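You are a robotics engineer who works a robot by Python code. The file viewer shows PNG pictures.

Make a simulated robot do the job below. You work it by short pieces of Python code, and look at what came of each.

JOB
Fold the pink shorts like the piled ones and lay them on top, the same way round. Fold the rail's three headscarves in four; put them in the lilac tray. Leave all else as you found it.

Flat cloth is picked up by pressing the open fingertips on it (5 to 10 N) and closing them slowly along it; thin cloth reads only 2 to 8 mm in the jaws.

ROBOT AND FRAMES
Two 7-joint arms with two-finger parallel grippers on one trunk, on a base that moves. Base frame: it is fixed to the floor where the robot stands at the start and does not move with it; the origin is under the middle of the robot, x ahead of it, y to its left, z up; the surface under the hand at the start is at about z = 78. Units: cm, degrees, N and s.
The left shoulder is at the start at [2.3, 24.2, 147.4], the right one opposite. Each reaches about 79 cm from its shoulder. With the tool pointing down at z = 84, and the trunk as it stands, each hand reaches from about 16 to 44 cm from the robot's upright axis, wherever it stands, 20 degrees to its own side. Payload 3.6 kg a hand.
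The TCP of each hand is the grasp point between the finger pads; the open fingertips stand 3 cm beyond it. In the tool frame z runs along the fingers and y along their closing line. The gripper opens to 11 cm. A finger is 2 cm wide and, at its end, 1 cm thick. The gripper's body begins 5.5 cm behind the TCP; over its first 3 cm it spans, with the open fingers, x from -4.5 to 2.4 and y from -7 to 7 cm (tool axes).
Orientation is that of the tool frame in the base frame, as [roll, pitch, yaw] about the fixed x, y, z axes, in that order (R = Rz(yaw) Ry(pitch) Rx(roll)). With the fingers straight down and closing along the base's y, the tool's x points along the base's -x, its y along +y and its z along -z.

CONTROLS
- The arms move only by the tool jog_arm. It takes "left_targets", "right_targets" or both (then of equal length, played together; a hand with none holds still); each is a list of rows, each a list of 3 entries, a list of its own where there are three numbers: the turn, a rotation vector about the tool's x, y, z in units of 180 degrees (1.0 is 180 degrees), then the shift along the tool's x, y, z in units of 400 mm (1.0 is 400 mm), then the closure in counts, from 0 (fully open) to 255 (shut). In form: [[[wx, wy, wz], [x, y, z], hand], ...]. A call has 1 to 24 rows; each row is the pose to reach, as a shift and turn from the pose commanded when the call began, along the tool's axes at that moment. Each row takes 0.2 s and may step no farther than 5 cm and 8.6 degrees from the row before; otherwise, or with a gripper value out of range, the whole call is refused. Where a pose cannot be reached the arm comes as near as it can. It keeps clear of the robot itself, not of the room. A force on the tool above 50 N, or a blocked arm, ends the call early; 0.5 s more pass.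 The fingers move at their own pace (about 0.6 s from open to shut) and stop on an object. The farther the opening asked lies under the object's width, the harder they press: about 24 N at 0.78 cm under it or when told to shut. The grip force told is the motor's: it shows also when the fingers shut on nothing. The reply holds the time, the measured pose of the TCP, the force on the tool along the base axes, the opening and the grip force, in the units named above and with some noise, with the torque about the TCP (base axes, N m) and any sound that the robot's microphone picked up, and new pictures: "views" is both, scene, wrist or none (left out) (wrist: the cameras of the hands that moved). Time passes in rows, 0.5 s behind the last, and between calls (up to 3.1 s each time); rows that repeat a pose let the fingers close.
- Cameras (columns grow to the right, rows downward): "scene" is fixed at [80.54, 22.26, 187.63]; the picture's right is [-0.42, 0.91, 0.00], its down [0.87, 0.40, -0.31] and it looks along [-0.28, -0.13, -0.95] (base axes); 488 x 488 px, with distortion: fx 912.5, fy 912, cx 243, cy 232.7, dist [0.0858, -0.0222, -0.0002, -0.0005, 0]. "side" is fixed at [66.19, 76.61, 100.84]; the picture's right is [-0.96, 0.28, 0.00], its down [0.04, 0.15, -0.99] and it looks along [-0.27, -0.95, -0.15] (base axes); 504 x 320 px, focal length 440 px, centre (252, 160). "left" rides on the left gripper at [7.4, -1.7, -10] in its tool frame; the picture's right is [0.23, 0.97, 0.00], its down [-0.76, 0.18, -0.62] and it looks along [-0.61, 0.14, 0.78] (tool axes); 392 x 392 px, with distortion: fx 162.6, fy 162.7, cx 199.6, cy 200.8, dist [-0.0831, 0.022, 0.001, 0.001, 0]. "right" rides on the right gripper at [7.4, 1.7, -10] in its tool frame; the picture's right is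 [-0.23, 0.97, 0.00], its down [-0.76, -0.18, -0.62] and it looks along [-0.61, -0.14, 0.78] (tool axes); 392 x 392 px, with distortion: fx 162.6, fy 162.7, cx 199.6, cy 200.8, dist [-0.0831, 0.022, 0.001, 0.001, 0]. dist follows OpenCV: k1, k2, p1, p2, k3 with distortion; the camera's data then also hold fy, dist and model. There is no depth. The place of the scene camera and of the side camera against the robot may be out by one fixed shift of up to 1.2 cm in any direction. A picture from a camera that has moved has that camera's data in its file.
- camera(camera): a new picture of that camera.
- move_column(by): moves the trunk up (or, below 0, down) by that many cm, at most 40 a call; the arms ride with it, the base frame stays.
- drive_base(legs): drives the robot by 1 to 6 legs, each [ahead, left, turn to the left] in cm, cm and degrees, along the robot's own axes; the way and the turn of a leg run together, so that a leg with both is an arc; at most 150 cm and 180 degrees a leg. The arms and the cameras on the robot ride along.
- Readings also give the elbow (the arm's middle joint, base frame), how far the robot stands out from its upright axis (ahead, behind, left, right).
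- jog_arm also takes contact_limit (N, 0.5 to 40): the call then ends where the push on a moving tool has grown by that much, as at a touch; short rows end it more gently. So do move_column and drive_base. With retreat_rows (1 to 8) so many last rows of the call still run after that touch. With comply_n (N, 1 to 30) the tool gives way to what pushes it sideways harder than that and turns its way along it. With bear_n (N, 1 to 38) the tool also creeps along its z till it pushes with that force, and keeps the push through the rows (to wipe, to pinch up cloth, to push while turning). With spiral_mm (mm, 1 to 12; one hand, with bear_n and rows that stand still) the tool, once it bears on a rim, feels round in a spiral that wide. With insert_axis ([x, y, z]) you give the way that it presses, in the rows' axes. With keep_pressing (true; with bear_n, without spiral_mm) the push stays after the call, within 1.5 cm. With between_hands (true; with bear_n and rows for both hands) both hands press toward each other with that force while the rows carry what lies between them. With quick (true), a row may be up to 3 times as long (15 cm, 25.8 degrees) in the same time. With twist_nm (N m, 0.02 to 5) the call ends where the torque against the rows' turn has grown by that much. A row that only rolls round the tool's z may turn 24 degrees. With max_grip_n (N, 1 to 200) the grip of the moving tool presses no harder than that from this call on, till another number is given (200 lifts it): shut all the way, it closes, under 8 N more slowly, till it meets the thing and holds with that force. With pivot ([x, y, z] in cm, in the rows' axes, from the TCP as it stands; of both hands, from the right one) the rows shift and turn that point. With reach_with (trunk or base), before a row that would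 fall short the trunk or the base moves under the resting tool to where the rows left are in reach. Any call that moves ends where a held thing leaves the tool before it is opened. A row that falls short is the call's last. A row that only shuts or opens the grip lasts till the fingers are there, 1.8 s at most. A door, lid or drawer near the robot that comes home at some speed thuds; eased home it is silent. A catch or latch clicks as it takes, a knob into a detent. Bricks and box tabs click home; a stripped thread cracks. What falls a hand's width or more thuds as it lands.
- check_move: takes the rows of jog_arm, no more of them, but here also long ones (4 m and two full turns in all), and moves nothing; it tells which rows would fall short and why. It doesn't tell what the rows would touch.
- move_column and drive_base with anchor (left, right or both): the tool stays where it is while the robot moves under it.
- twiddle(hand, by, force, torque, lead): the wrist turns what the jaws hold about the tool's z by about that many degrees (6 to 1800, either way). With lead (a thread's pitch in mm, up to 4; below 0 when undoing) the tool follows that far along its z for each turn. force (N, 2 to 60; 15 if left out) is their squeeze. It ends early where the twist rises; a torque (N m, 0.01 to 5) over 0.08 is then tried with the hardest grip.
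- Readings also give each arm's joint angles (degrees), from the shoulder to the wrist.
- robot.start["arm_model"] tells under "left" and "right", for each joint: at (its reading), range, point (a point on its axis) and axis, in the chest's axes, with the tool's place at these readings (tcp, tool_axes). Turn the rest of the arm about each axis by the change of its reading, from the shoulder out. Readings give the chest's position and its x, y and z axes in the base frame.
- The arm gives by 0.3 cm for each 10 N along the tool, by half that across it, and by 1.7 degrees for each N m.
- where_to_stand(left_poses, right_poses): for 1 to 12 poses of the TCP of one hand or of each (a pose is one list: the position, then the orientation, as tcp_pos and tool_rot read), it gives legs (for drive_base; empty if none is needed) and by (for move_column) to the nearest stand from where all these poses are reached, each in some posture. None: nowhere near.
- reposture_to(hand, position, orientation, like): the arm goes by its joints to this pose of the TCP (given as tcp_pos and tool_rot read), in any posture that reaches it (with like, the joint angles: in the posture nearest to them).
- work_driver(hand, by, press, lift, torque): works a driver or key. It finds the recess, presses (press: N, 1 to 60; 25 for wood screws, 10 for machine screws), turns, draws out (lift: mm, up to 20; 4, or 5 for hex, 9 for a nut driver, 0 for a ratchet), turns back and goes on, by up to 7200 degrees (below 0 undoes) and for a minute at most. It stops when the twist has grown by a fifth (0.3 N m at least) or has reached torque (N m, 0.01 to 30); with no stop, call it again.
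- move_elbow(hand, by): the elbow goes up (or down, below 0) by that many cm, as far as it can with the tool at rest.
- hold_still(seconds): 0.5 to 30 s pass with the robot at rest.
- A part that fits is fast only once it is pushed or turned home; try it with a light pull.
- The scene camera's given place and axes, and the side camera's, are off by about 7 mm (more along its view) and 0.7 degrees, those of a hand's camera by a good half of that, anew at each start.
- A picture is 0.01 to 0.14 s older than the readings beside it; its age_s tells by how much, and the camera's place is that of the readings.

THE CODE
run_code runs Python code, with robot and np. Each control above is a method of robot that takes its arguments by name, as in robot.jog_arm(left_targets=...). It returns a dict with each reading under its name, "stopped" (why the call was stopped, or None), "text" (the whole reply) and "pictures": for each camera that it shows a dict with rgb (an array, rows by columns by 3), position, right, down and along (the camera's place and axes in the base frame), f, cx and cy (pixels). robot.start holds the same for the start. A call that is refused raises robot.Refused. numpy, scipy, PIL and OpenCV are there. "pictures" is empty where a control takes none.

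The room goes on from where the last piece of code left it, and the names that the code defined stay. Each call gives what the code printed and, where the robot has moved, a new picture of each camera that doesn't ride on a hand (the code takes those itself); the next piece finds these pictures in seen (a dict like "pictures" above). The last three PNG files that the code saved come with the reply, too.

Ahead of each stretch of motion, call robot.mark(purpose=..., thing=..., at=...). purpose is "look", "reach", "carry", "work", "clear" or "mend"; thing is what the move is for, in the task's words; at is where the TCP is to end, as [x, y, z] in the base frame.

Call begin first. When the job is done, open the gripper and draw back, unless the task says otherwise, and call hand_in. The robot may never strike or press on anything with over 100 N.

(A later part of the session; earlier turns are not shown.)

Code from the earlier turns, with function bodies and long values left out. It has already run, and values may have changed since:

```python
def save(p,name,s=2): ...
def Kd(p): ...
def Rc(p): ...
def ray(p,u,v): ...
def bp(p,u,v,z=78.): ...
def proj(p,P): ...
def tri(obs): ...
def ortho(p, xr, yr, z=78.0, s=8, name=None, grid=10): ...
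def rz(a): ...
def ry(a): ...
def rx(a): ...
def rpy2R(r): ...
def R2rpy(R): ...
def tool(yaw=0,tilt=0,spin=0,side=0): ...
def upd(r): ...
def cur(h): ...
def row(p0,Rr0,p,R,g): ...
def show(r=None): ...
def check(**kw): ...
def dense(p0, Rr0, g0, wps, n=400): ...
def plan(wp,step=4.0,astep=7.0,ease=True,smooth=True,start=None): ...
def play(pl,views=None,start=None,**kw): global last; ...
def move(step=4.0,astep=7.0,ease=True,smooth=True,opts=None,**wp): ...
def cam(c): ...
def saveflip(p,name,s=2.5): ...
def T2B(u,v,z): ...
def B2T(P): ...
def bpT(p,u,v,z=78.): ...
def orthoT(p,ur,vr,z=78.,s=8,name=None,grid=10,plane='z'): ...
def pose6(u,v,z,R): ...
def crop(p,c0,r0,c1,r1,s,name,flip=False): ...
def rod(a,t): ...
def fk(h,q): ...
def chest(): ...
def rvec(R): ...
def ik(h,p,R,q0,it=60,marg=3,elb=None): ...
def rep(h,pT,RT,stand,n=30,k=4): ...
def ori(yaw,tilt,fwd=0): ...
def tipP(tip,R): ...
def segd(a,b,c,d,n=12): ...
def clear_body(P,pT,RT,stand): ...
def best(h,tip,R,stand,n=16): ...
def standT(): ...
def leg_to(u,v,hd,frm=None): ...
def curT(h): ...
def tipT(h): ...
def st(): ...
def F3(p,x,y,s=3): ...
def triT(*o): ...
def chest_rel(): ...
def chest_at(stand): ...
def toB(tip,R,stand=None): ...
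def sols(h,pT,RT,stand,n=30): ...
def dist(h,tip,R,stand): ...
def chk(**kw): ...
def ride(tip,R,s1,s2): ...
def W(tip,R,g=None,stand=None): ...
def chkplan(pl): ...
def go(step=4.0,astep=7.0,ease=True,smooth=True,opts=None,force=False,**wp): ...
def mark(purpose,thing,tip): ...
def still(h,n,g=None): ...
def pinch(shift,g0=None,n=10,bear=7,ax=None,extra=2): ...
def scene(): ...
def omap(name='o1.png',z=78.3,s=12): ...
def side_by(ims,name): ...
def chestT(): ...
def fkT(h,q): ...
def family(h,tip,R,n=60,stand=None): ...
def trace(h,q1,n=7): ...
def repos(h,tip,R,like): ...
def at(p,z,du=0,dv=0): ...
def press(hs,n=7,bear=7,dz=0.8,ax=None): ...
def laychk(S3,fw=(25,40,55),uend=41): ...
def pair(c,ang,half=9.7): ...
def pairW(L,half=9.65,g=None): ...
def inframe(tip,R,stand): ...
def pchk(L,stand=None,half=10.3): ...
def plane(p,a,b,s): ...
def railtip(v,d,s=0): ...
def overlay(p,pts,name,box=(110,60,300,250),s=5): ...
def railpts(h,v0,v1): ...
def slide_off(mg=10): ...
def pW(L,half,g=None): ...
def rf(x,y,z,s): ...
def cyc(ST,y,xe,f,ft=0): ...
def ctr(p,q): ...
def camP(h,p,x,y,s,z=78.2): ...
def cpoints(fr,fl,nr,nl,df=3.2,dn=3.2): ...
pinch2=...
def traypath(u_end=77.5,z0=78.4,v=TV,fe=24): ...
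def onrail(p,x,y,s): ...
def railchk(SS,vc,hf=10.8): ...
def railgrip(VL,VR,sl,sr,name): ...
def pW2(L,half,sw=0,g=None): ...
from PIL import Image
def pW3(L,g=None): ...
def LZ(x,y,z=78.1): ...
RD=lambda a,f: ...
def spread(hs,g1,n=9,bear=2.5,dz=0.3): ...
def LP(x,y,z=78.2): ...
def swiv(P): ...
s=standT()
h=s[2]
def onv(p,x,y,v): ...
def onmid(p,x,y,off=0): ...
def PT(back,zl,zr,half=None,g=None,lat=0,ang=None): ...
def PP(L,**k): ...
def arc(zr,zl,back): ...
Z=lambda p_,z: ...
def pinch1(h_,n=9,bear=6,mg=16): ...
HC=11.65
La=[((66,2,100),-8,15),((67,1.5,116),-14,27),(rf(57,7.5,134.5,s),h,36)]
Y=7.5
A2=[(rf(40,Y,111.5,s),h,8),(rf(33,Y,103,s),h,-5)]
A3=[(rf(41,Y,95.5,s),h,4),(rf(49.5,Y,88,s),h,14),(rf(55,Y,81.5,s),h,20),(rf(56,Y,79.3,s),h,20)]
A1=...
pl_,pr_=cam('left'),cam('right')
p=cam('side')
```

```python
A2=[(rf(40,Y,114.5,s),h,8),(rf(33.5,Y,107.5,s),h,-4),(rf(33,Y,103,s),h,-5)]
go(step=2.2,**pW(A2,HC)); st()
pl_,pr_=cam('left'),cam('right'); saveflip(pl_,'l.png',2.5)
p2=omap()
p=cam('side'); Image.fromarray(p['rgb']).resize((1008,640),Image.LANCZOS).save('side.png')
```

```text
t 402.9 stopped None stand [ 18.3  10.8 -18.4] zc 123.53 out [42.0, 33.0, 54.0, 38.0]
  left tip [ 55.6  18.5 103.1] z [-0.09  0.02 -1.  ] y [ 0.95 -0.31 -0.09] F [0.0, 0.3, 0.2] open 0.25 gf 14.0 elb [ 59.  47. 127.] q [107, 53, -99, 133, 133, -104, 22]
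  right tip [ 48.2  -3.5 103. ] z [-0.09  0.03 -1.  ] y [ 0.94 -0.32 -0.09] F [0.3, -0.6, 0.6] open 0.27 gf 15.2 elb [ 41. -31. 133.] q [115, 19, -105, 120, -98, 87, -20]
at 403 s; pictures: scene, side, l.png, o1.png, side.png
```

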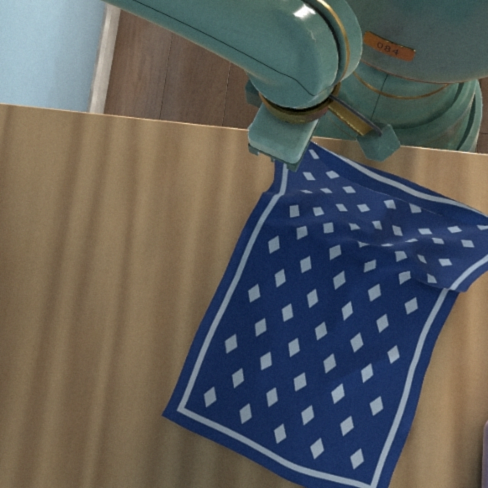

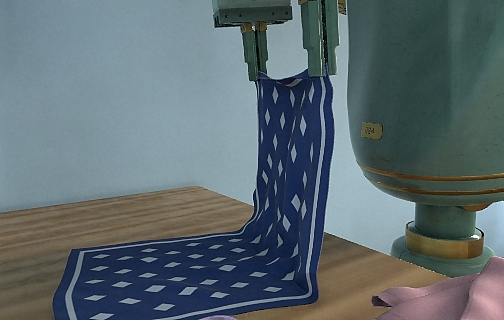

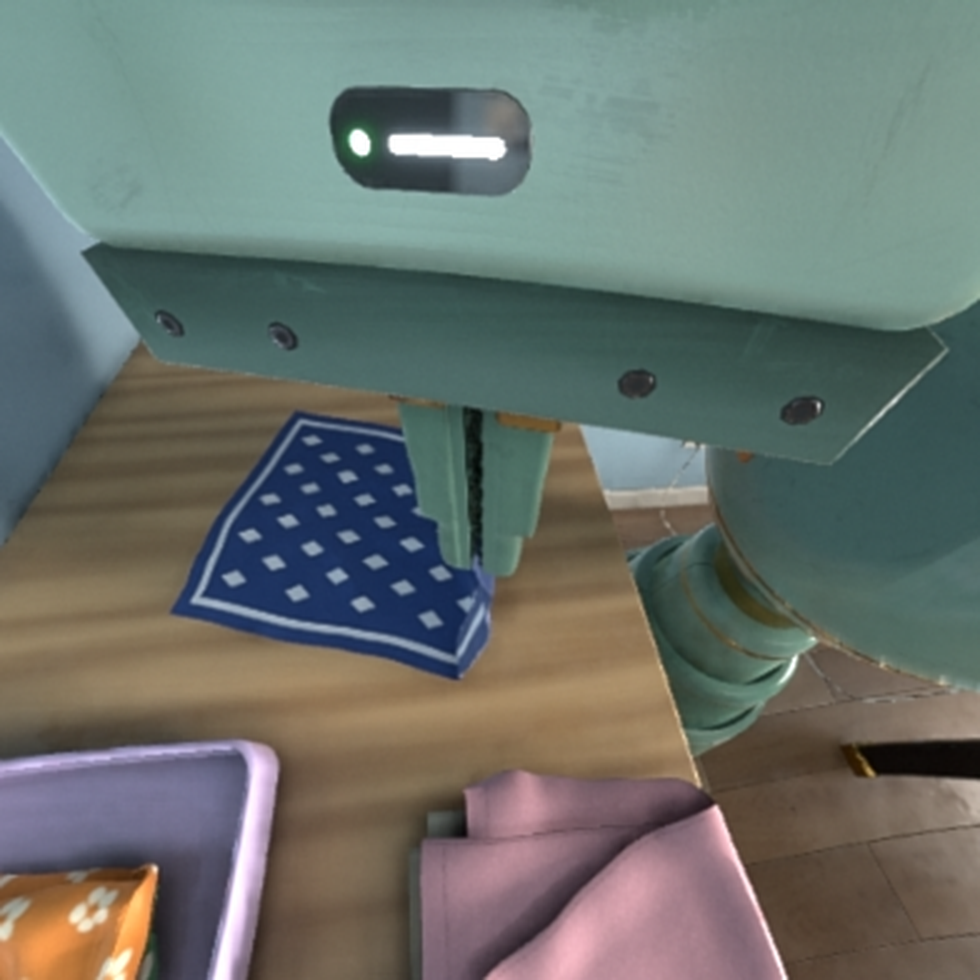

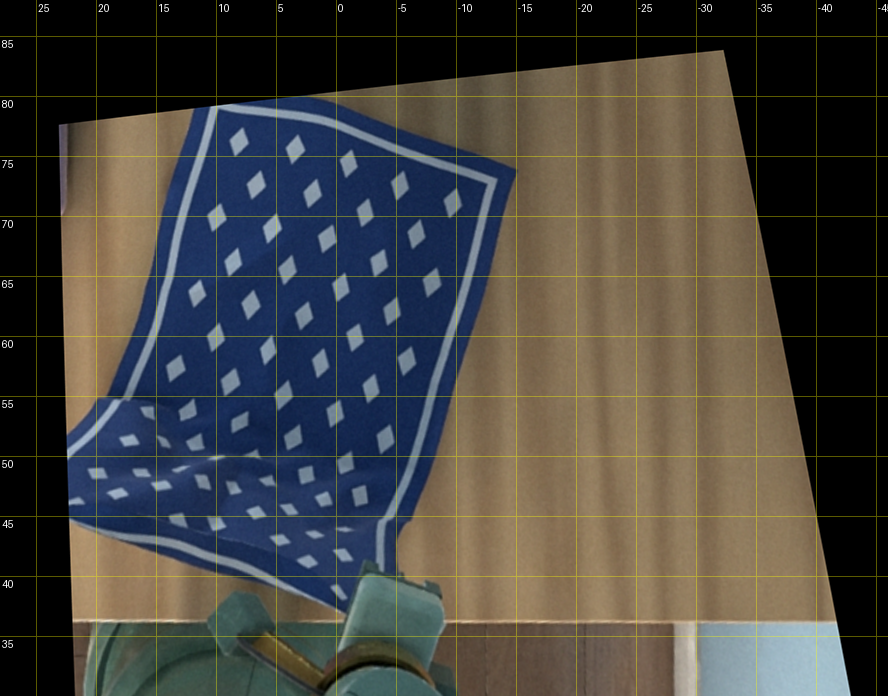

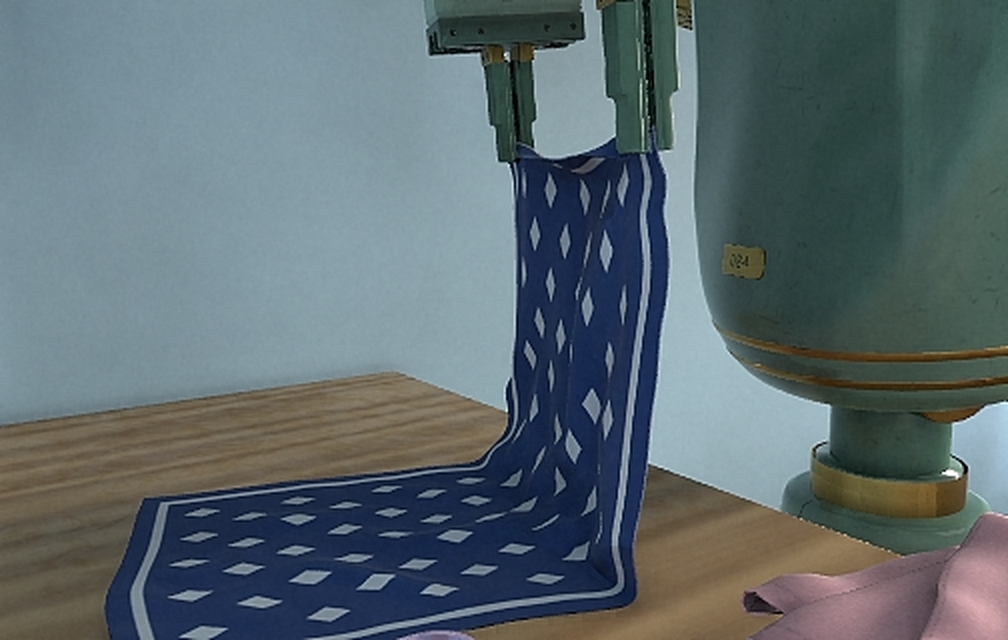

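```python
af=-15.3; av=rz(af)@np.array([1.,0,0]); lv=rz(af)@np.array([0,1.,0]); E=np.array([74.4,-0.55,0])
Q=lambda d,z: tuple(E+d*av+np.array([0,0,z]))
A3=[(Q(-15,96.5),-17.5,4),(Q(-7,88.7),-16,15),(Q(-1.8,82.3),af,22)]
mark('work','blue headscarf',Q(0,79.2))
go(step=2.0,**pW(A3,11.7)); st()
pl_,pr_=cam('left'),cam('right'); saveflip(pl_,'l.png',2.5); saveflip(pr_,'r.png',2.5)
p2=omap()
```

```text
t 407.3 stopped None stand [ 18.3  10.8 -18.4] zc 123.51 out [58.0, 33.0, 47.0, 34.0]
  left tip [75.8 11.2 82.3] z [ 0.36 -0.1  -0.93] y [ 0.89 -0.25  0.37] F [-0.1, 0.4, 0.2] open 0.25 gf 15.0 elb [ 60.  39. 113.] q [74, 37, -97, 93, 69, -74, 3]
  right tip [ 69.7 -11.5  82.4] z [ 0.37 -0.1  -0.92] y [ 0.89 -0.24  0.38] F [0.4, -0.2, 0.0] open 0.27 gf 14.9 elb [ 45. -26. 119.] q [91, 9, -124, 80, -132, 59, -20]
at 407 s; pictures: scene, side, l.png, r.png, o1.png
```

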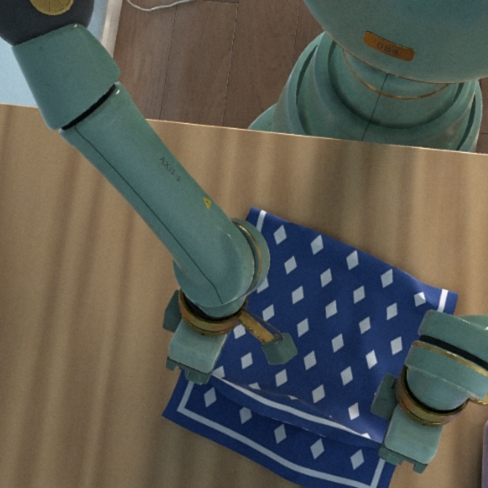

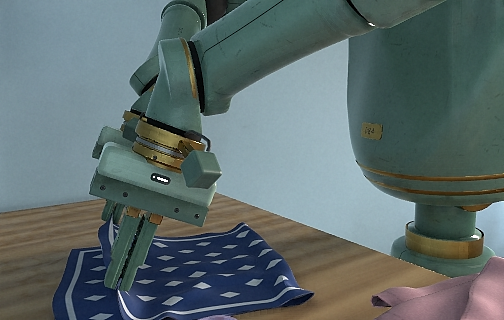

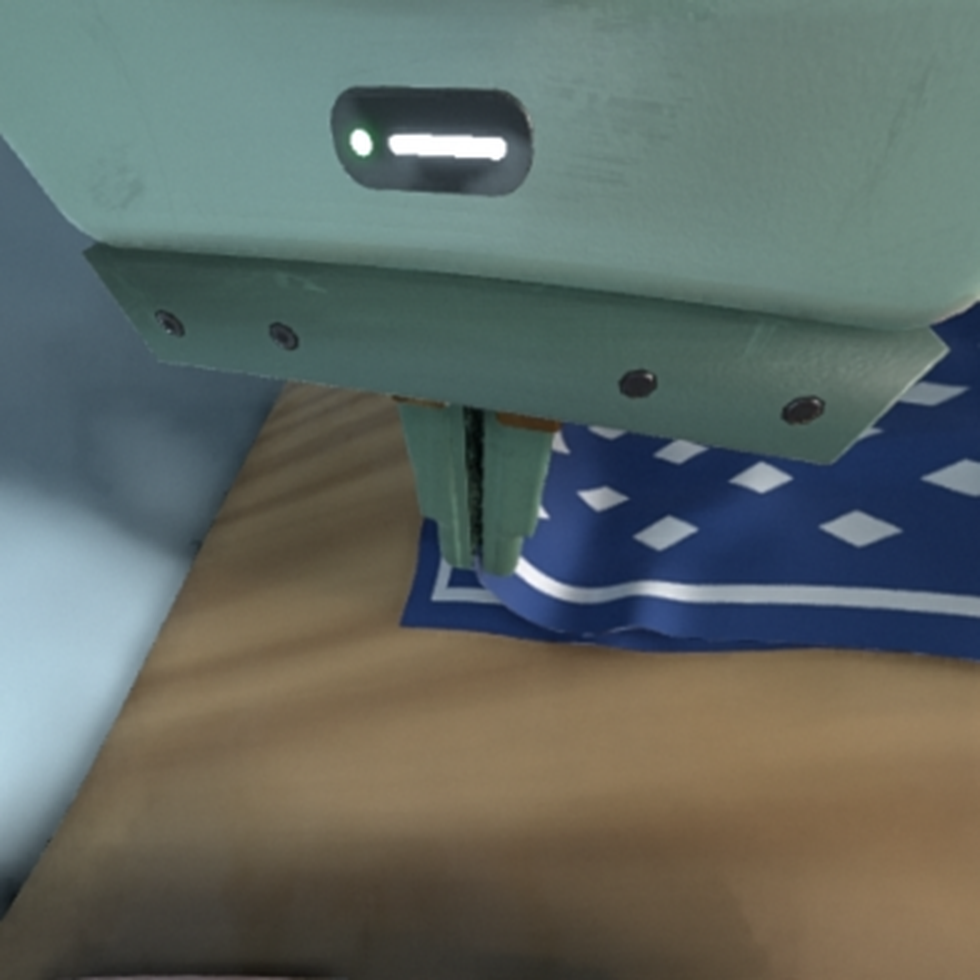

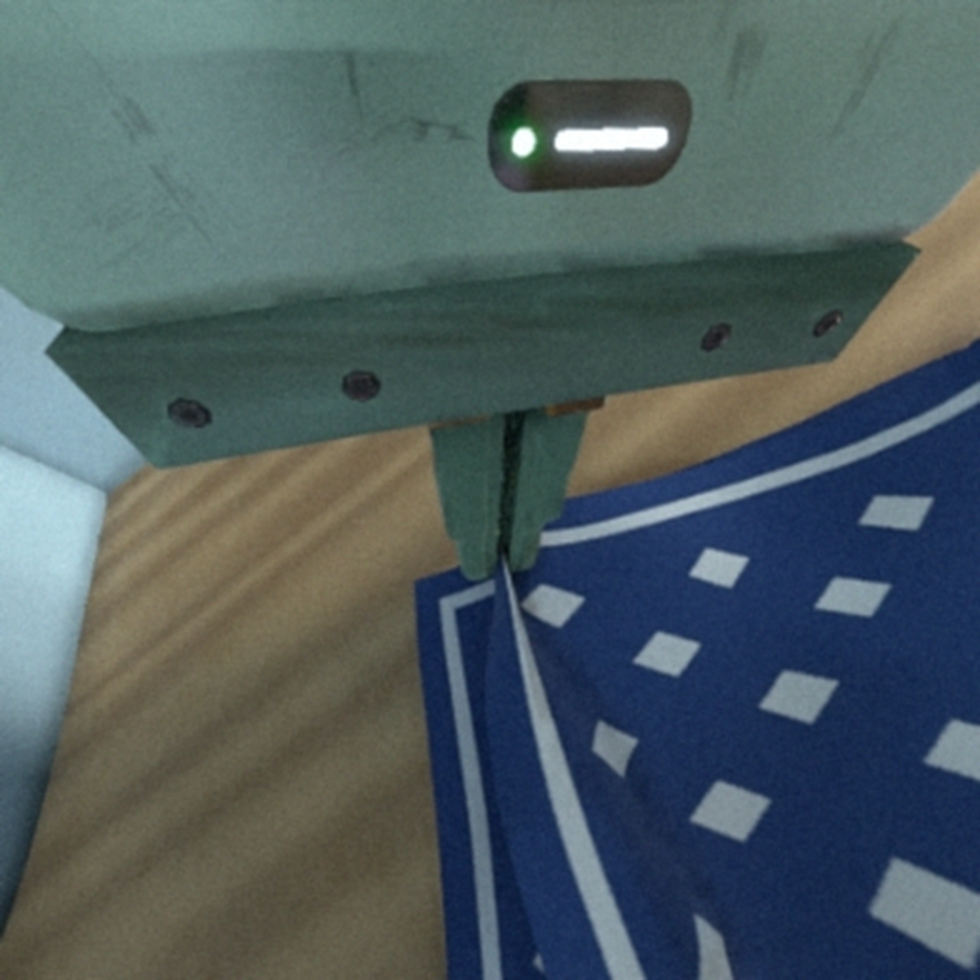

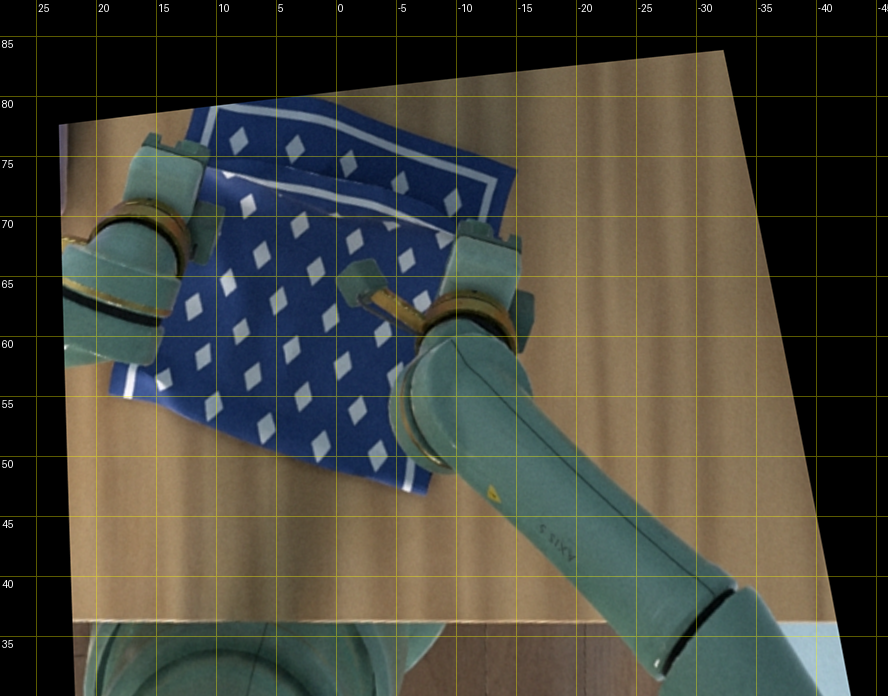

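```python
KL=camP('left',pl_,401,626,2.5,78.0); KR=camP('right',pr_,415,580,2.5,78.0); print(KL,KR,np.linalg.norm(KL-KR))
tL=KL-1.5*lv-3.7*av; tR=KR+2.1*lv-3.7*av; print(tL,tR,np.linalg.norm(tL-tR))
m=(tL+tR)/2; dvec=(tL-tR)/np.linalg.norm(tL-tR); hh=min(np.linalg.norm(tL-tR)/2,11.8); tL=m+hh*dvec; tR=m-hh*dvec
go(step=1.0,opts=dict(contact_limit=5),left=[W(Z(tL-0.3*av,80.2),RD(af,17)),W(Z(tL,78.9),RD(af,12))],right=[W(Z(tR-0.3*av,80.2),RD(af,17)),W(Z(tR,78.9),RD(af,12))]); st()
pl_,pr_=cam('left'),cam('right'); saveflip(pl_,'l.png',2.5); saveflip(pr_,'r.png',2.5)
p2=omap()
```

```text
[81.58876672 11.77622724 78.10009463] [ 74.50052753 -14.76637284  78.24891596] 27.473166943461994
[77.6240947  11.3057214  78.10009463] [ 71.48579848 -11.76447198  78.24891596] 23.873304142901983
t 410.1 stopped None stand [ 18.3  10.8 -18.4] zc 123.5 out [62.0, 33.0, 44.0, 31.0]
  left tip [77.6 11.2 78.9] z [ 0.21 -0.05 -0.98] y [ 0.94 -0.25  0.21] F [0.1, 0.2, 0.1] open 0.25 gf 14.4 elb [ 60.  36. 112.] q [73, 30, -96, 76, 83, -72, -12]
  right tip [ 71.6 -11.6  79. ] z [ 0.2  -0.05 -0.98] y [ 0.94 -0.26  0.2 ] F [0.4, -0.1, 0.7] open 0.27 gf 14.2 elb [ 45. -23. 115.] q [84, 3, -119, 56, -111, 60, -48]
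at 410 s; pictures: scene, side, l.png, r.png, o1.png
```

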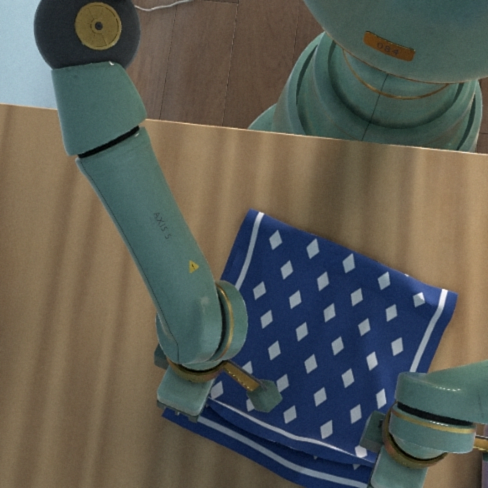

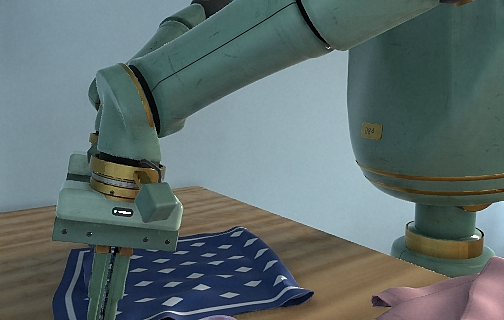

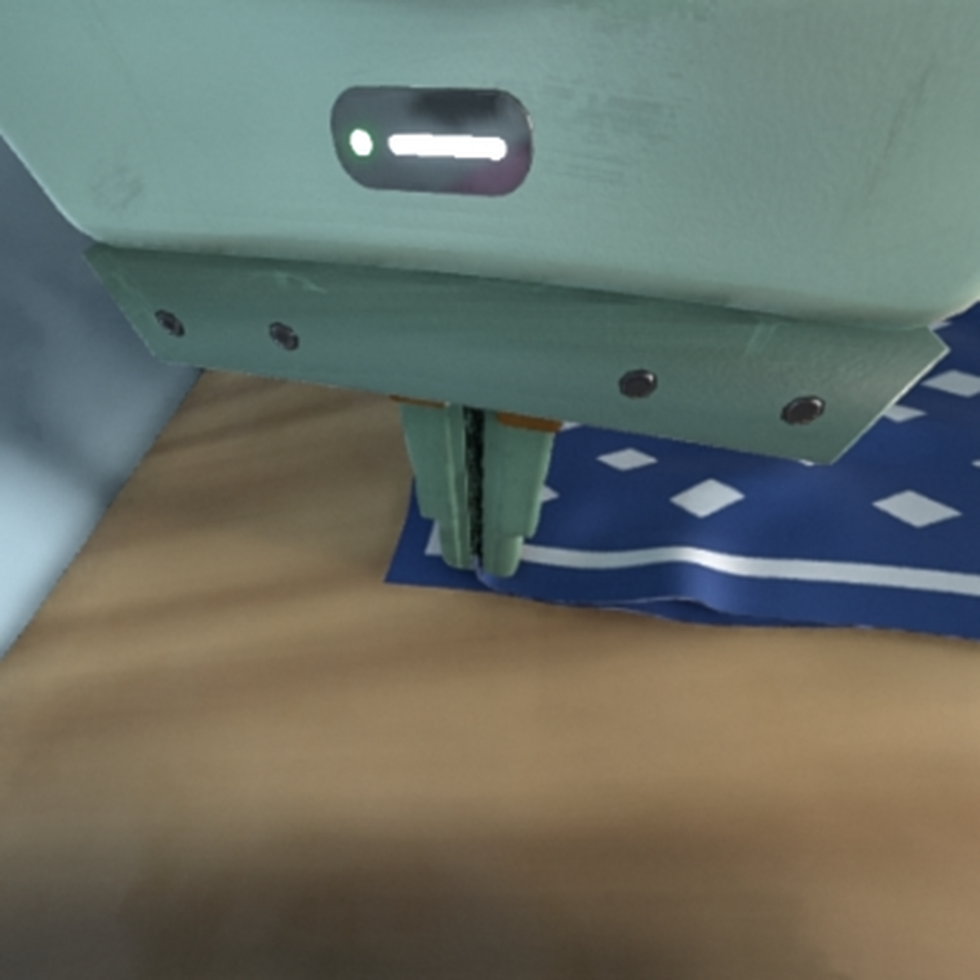

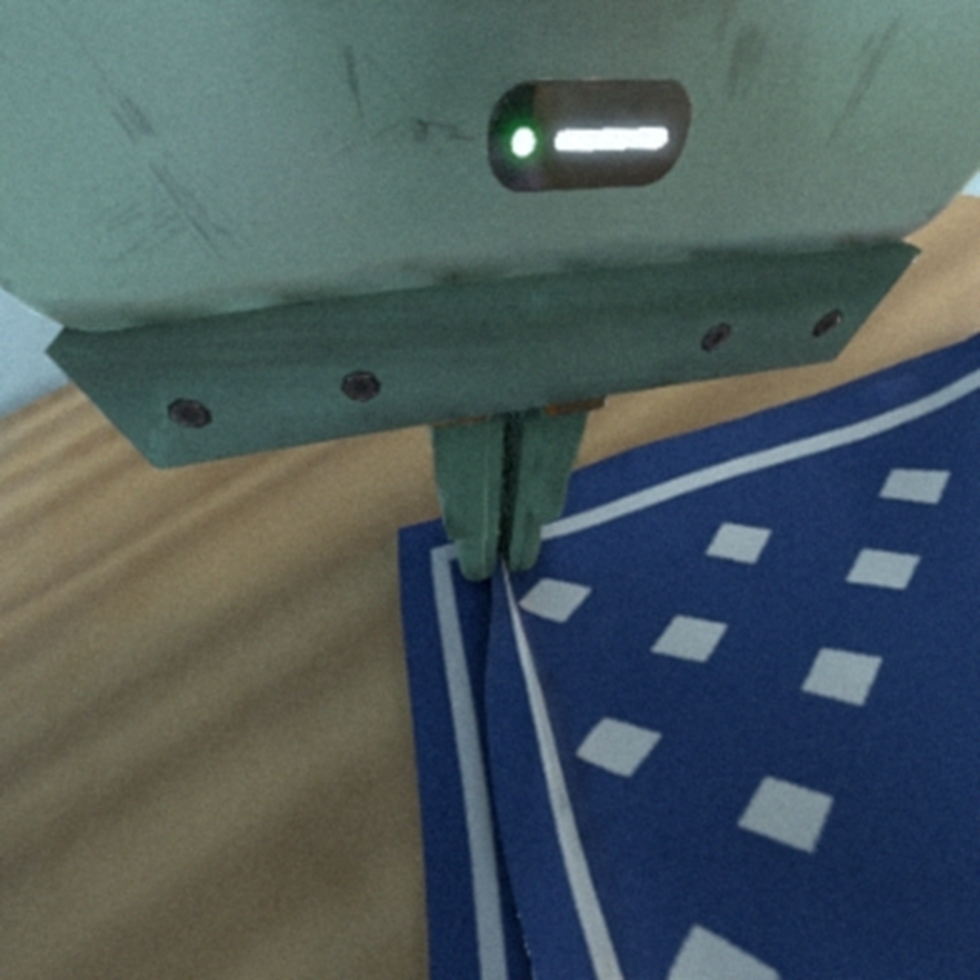

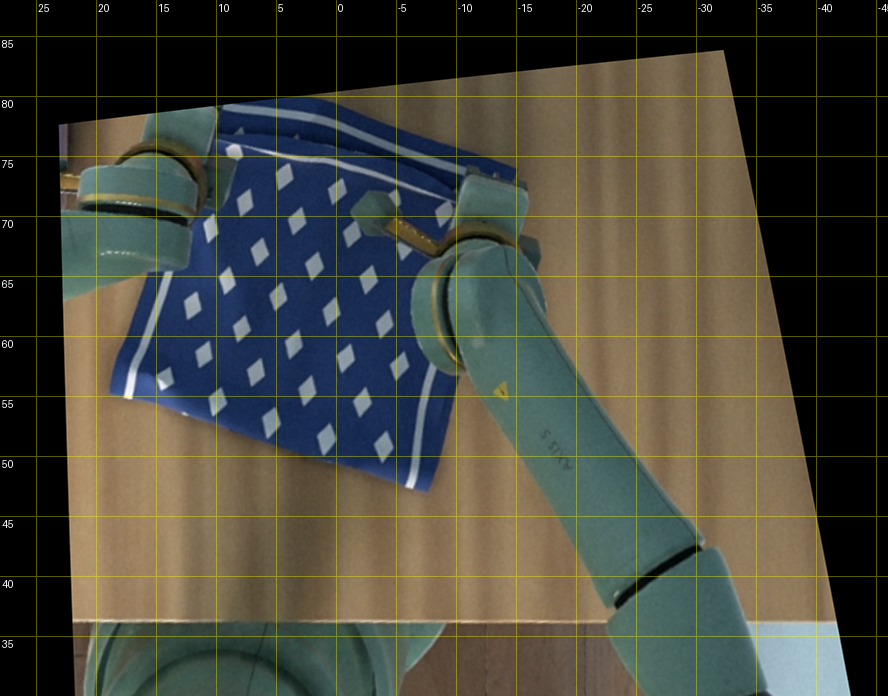

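```python
tL2=tL+1.1*av; tR2=tR+0.7*av
go(step=0.7,left=[W(Z(tL2,79.0),RD(af,12))],right=[W(Z(tR2,79.1),RD(af,12))])
mark('clear','blue headscarf',Z(m,85))
go(step=0.5,left=[W(Z(tL2+0.9*av,79.5),RD(af,12),165)],right=[W(Z(tR2+0.9*av,79.6),RD(af,12),165)])
go(step=2.0,left=[W(Z(tL2+0.9*av,81),RD(af,12),150),W(Z(tL2,86),RD(af-8,8),128)],right=[W(Z(tR2+0.9*av,81),RD(af,12),150),W(Z(tR2-2*av,86),RD(af-8,8),128)]); st()
pl_,pr_=cam('left'),cam('right'); saveflip(pl_,'l.png',2.5); saveflip(pr_,'r.png',2.5)
p2=omap()
```

```text
t 413.9 stopped None stand [ 18.3  10.8 -18.4] zc 123.59 out [62.0, 33.0, 45.0, 32.0]
  left tip [78.7 11.  86.1] z [ 0.12 -0.06 -0.99] y [ 0.91 -0.39  0.13] F [0.1, 0.4, 0.2] open 5.35 gf 0.0 elb [ 62.  36. 116.] q [81, 32, -94, 76, 98, -82, -23]
  right tip [ 70.2 -11.3  86. ] z [ 0.13 -0.06 -0.99] y [ 0.91 -0.39  0.14] F [-0.2, 0.1, -0.2] open 5.38 gf 0.1 elb [ 46. -25. 120.] q [93, 6, -118, 66, -109, 70, -41]
at 414 s; pictures: scene, side, l.png, r.png, o1.png
```

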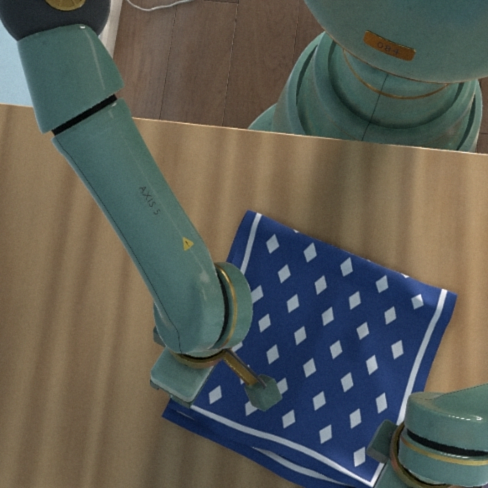

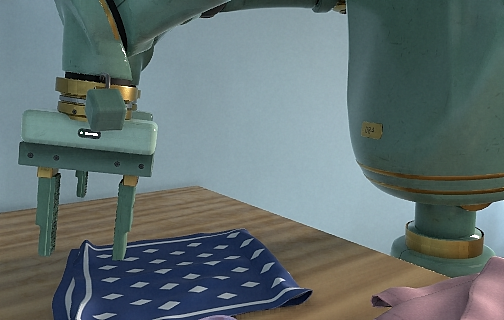

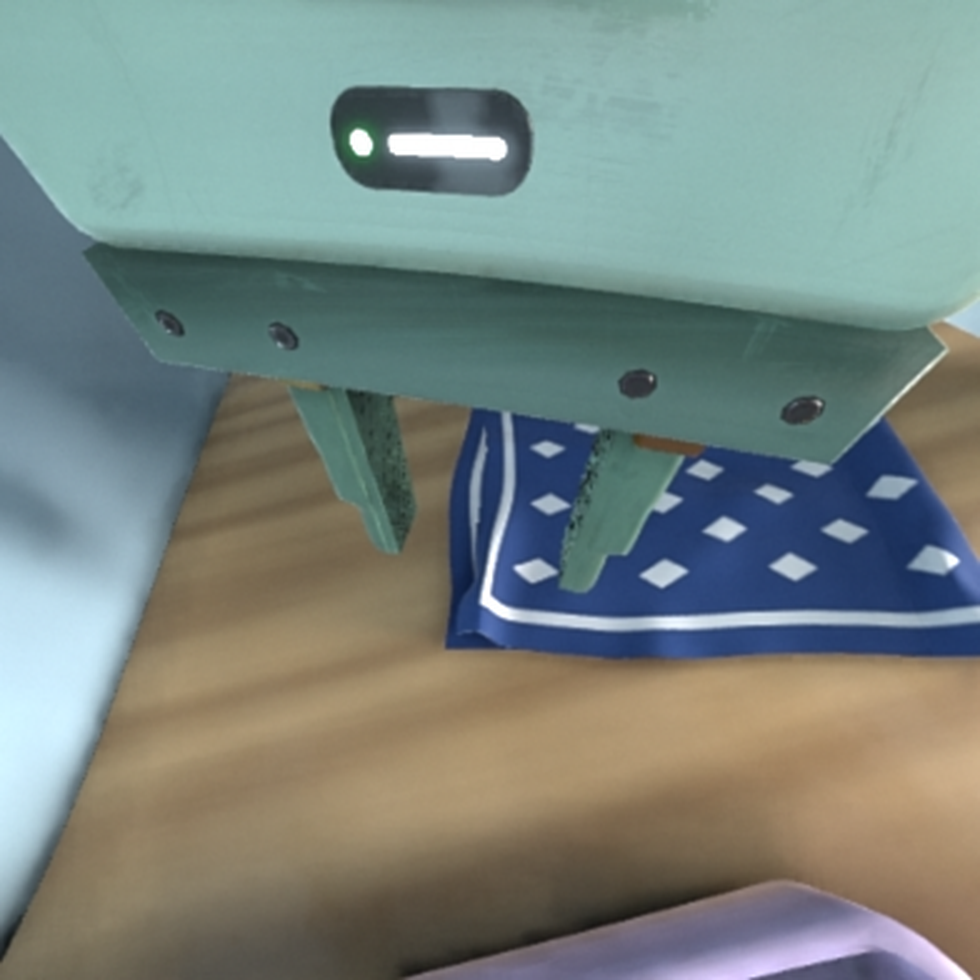

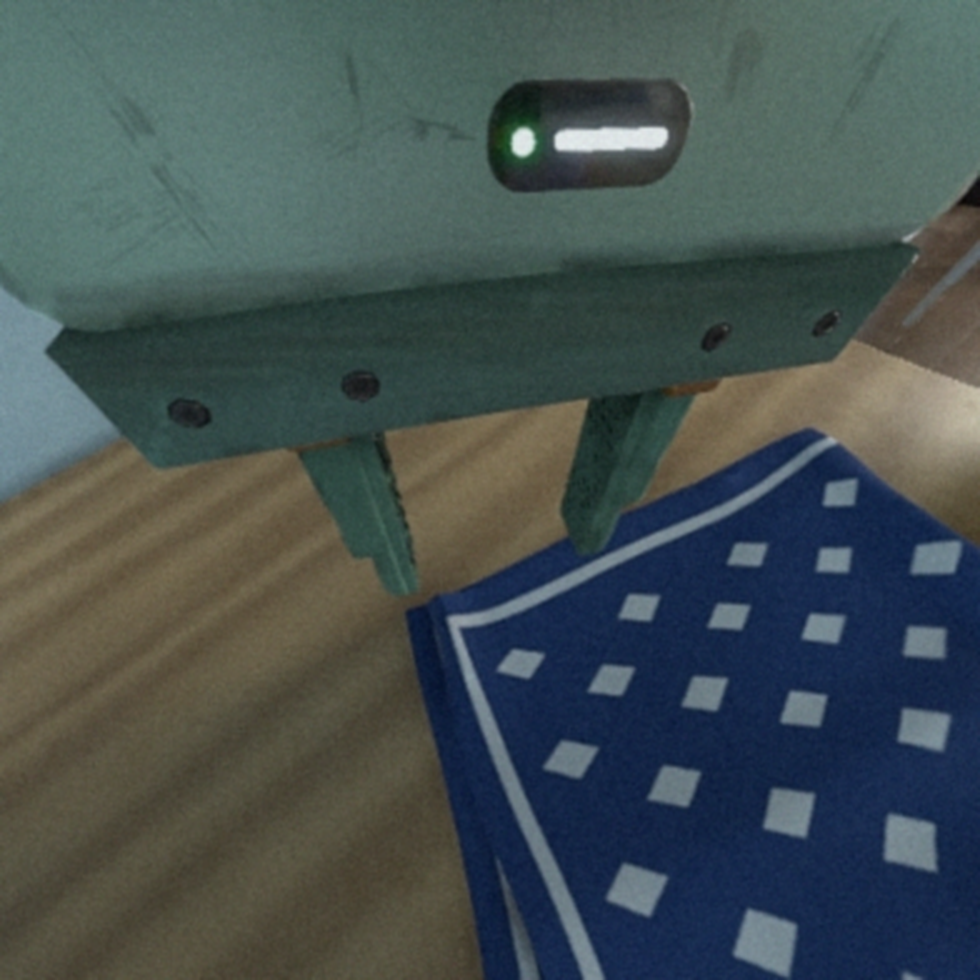

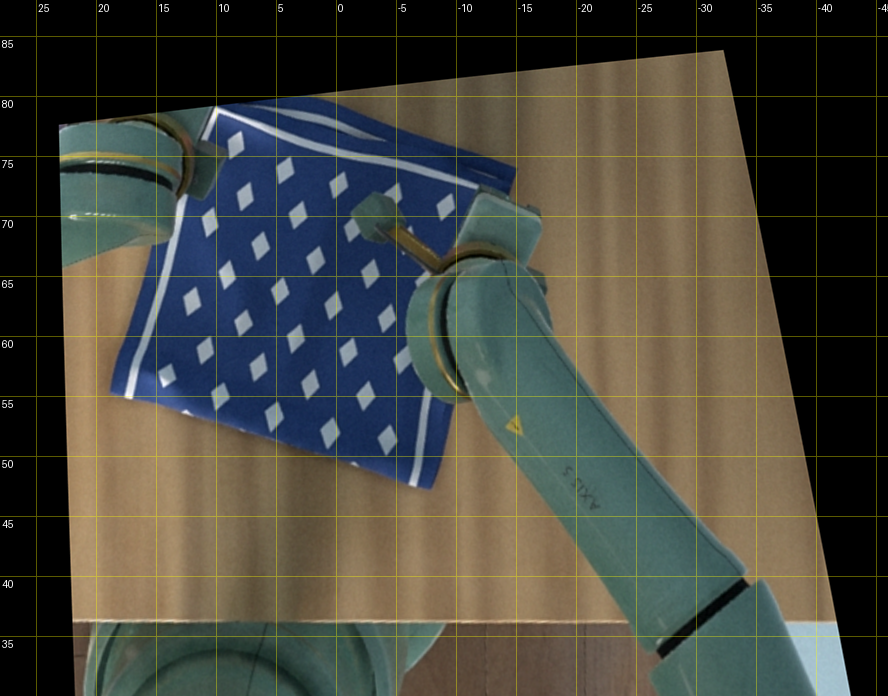

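```python
c,an,hf=ctr((75.1,-0.9),(55.1,4.3)); print(c,an,hf)
l,r_=pair((c[0],c[1],82.5),an,hf)
Lw=[W((77.5,7,87),RD(-55,3),128),W(l,RD(an,0),120)]; Rw_=[W((60,-8,87),RD(-55,3),128),W(r_,RD(an,0),120)]
t=chkplan(plan(dict(left=Lw+[W(Z(l,77.5),RD(an,0))],right=Rw_+[W(Z(r_,77.5),RD(an,0))]),4,7,True,True)); print(t)
if 'every row' in t:
    mark('reach','blue headscarf',(c[0],c[1],78))
    go(step=3.5,left=Lw,right=Rw_); st()
    pl_,pr_=cam('left'),cam('right'); saveflip(pl_,'l.png',2.5); saveflip(pr_,'r.png',2.5)
    p2=omap()
```

```text
[65.1  1.7] -104.57421619803874 10.332473082471589
every row is in reach
t 416.9 stopped None stand [ 18.3  10.8 -18.4] zc 123.6 out [67.0, 33.0, 31.0, 30.0]
  left tip [75.1 -1.  82.5] z [ 0.01  0.   -1.  ] y [-0.25 -0.97 -0.  ] F [0.4, 0.5, 0.2] open 5.67 gf 0.1 elb [ 59.  22. 112.] q [75, 5, -87, 47, 100, -91, -106]
  right tip [55.2  4.4 82.6] z [ 0.    0.01 -1.  ] y [-0.26 -0.97 -0.01] F [-0.7, -0.2, 0.4] open 5.67 gf 0.1 elb [ 46. -21. 115.] q [82, 0, -110, 89, -128, 83, 67]
at 417 s; pictures: scene, side, l.png, r.png, o1.png
```

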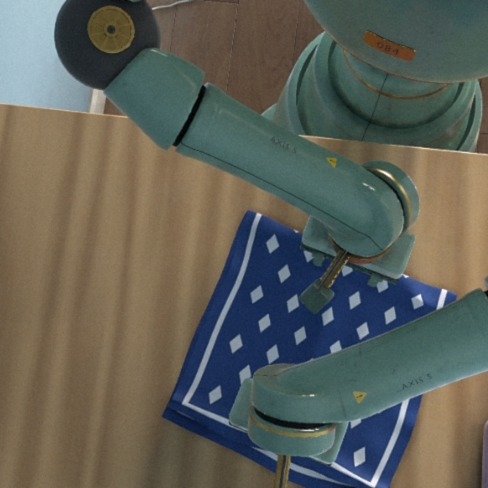

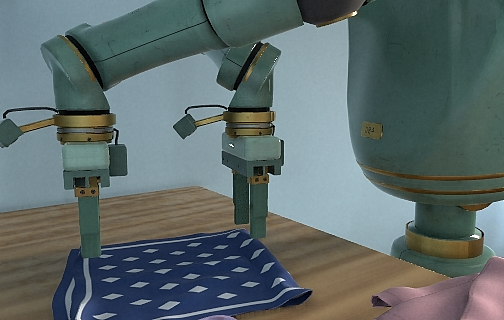

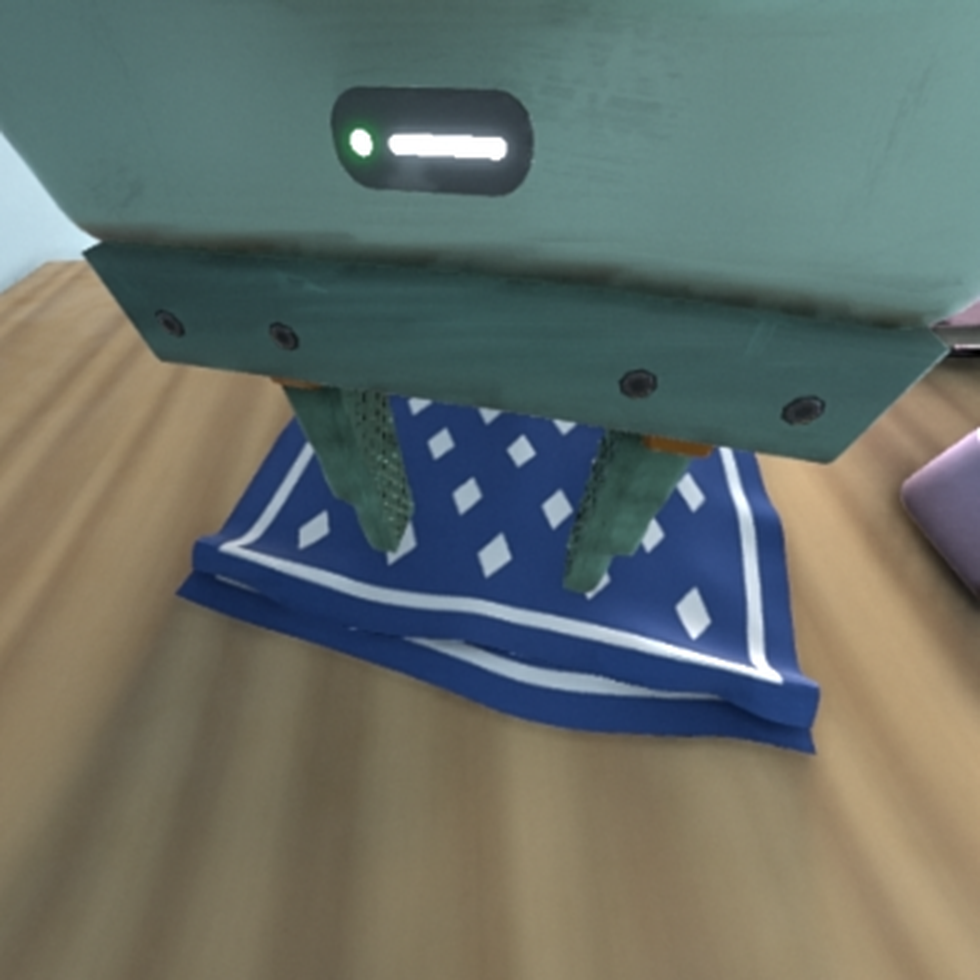

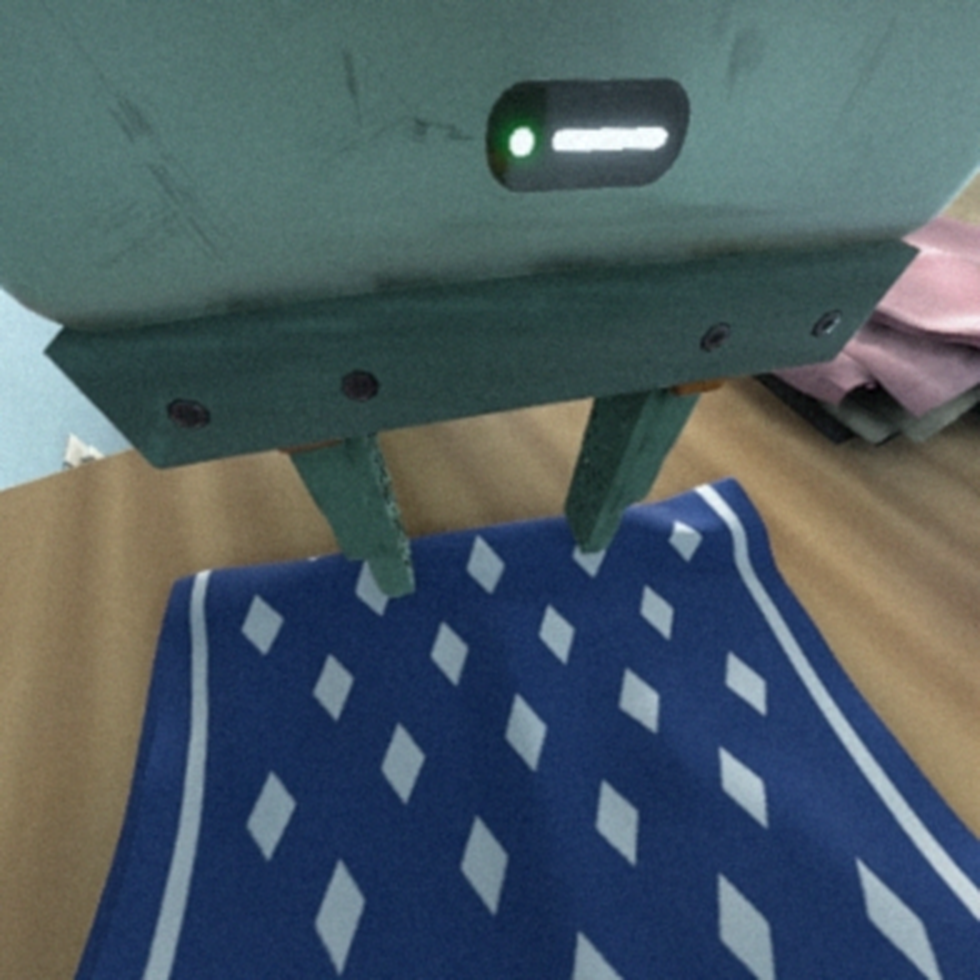

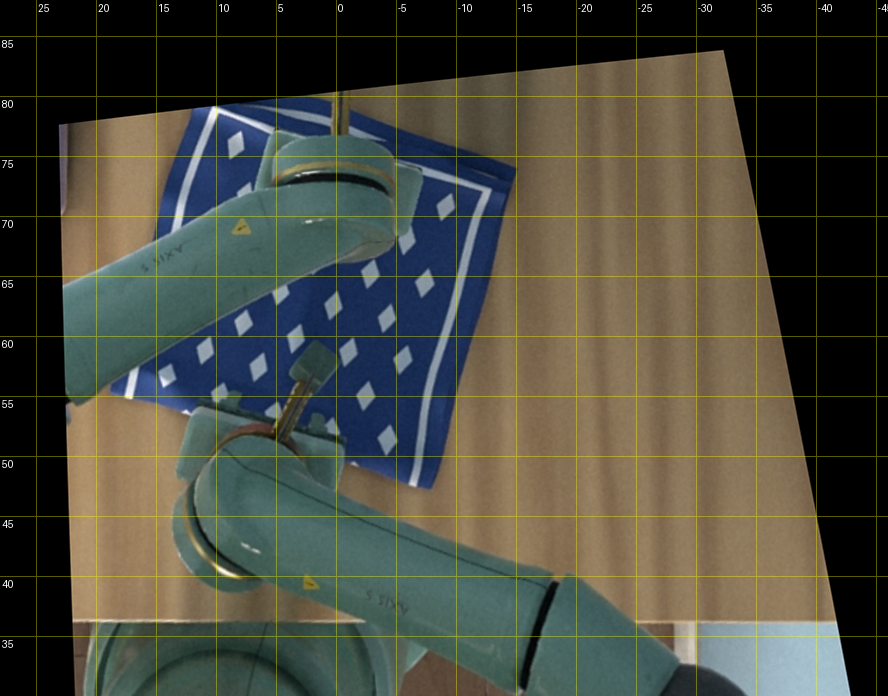

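```python
FLl=camP('left',pl_,816,754,2.5,78.0); FRl=camP('left',pl_,177,594,2.5,78.0); Ht=camP('left',pl_,490,645,2.5,78.3); Dm=camP('left',pl_,494,555,2.5,78.3)
NR=camP('right',pr_,174,583,2.5,78.8); NL=camP('right',pr_,736,478,2.5,78.8)
print(FLl,FRl,Ht,Dm,NR,NL)
pf2,pn2=cpoints(FRl,FLl,NR,NL,df=3.4,dn=3.2); print(pf2,pn2)
c,an,hf=ctr(pf2,pn2); print(c,an,hf)
go(step=2.0,opts=dict(contact_limit=8),**pW([((c[0],c[1],78.9),an,0)],hf,120)); st()
mark('work','blue headscarf',(c[0],c[1],78))
press(['left','right'],n=6,bear=8,dz=0.75); st()
pinch2(n=11,bear=8,mg=24); st()
pl_,pr_=cam('left'),cam('right')
saveflip(pl_,'l.png',2.5); saveflip(pr_,'r.png',2.5)
p=cam('side'); Image.fromarray(p['rgb']).resize((1008,640),Image.LANCZOS).save('side.png')
```

```text
[82.17358395 11.29147015 77.99853394] [ 75.15684006 -15.19979812  77.99853394] [77.6335984  -0.81467084 78.29853394] [73.51349382 -0.45466593 78.29853394] [48.61545122 -8.4336056  78.79659662] [56.16154719 18.88361585 78.79659662]
[75.38542069 -1.05807867] [55.47536162  4.38163071]
[65.43039115  1.66177602] -105.28107893886545 10.319894500215575
t 418.8 stopped None stand [ 18.3  10.8 -18.4] zc 123.6 out [68.0, 33.0, 30.0, 30.0]
  left tip [75.4 -1.  78.9] z [-0.  0. -1.] y [-0.26 -0.97 -0.  ] F [0.2, 0.7, 0.0] open 5.67 gf 0.0 elb [ 58.  20. 111.] q [72, 0, -86, 34, 97, -86, -115]
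  right tip [55.5  4.3 78.9] z [ 0. -0. -1.] y [-0.26 -0.97  0.  ] F [0.2, -0.2, 0.4] open 5.67 gf 0.1 elb [ 45. -20. 113.] q [78, -2, -112, 83, -130, 80, 66]
t 420.4 stopped None stand [ 18.3  10.8 -18.4] zc 123.59 out [68.0, 33.0, 30.0, 30.0]
  left tip [75.4 -1.1 77.9] z [ 0.  0. -1.] y [-0.26 -0.97 -0.  ] F [0.3, 1.6, 7.7] open 5.67 gf 0.0 elb [ 57.  19. 110.] q [71, -2, -86, 30, 96, -84, -118]
  right tip [55.5  4.4 78. ] z [ 0. -0. -1.] y [-0.26 -0.97  0.  ] F [-0.2, -2.0, 8.0] open 5.67 gf 0.1 elb [ 45. -20. 112.] q [77, -2, -112, 82, -130, 80, 66]
t 427.9 stopped None stand [ 18.3  10.8 -18.4] zc 123.61 out [68.0, 33.0, 30.0, 30.0]
  left tip [75.4 -1.1 77.9] z [ 0. -0. -1.] y [-0.26 -0.97 -0.  ] F [-1.6, -0.1, 8.1] open 0.59 gf 3.5 elb [ 57.  18. 110.] q [71, -3, -86, 29, 96, -84, -118]
  right tip [55.4  4.4 78. ] z [ 0.  0. -1.] y [-0.26 -0.97 -0.  ] F [1.0, 1.4, 8.4] open 0.21 gf 23.8 elb [ 45. -20. 112.] q [77, -2, -112, 82, -130, 79, 66]
at 428 s; pictures: scene, side, l.png, r.png, side.png
```

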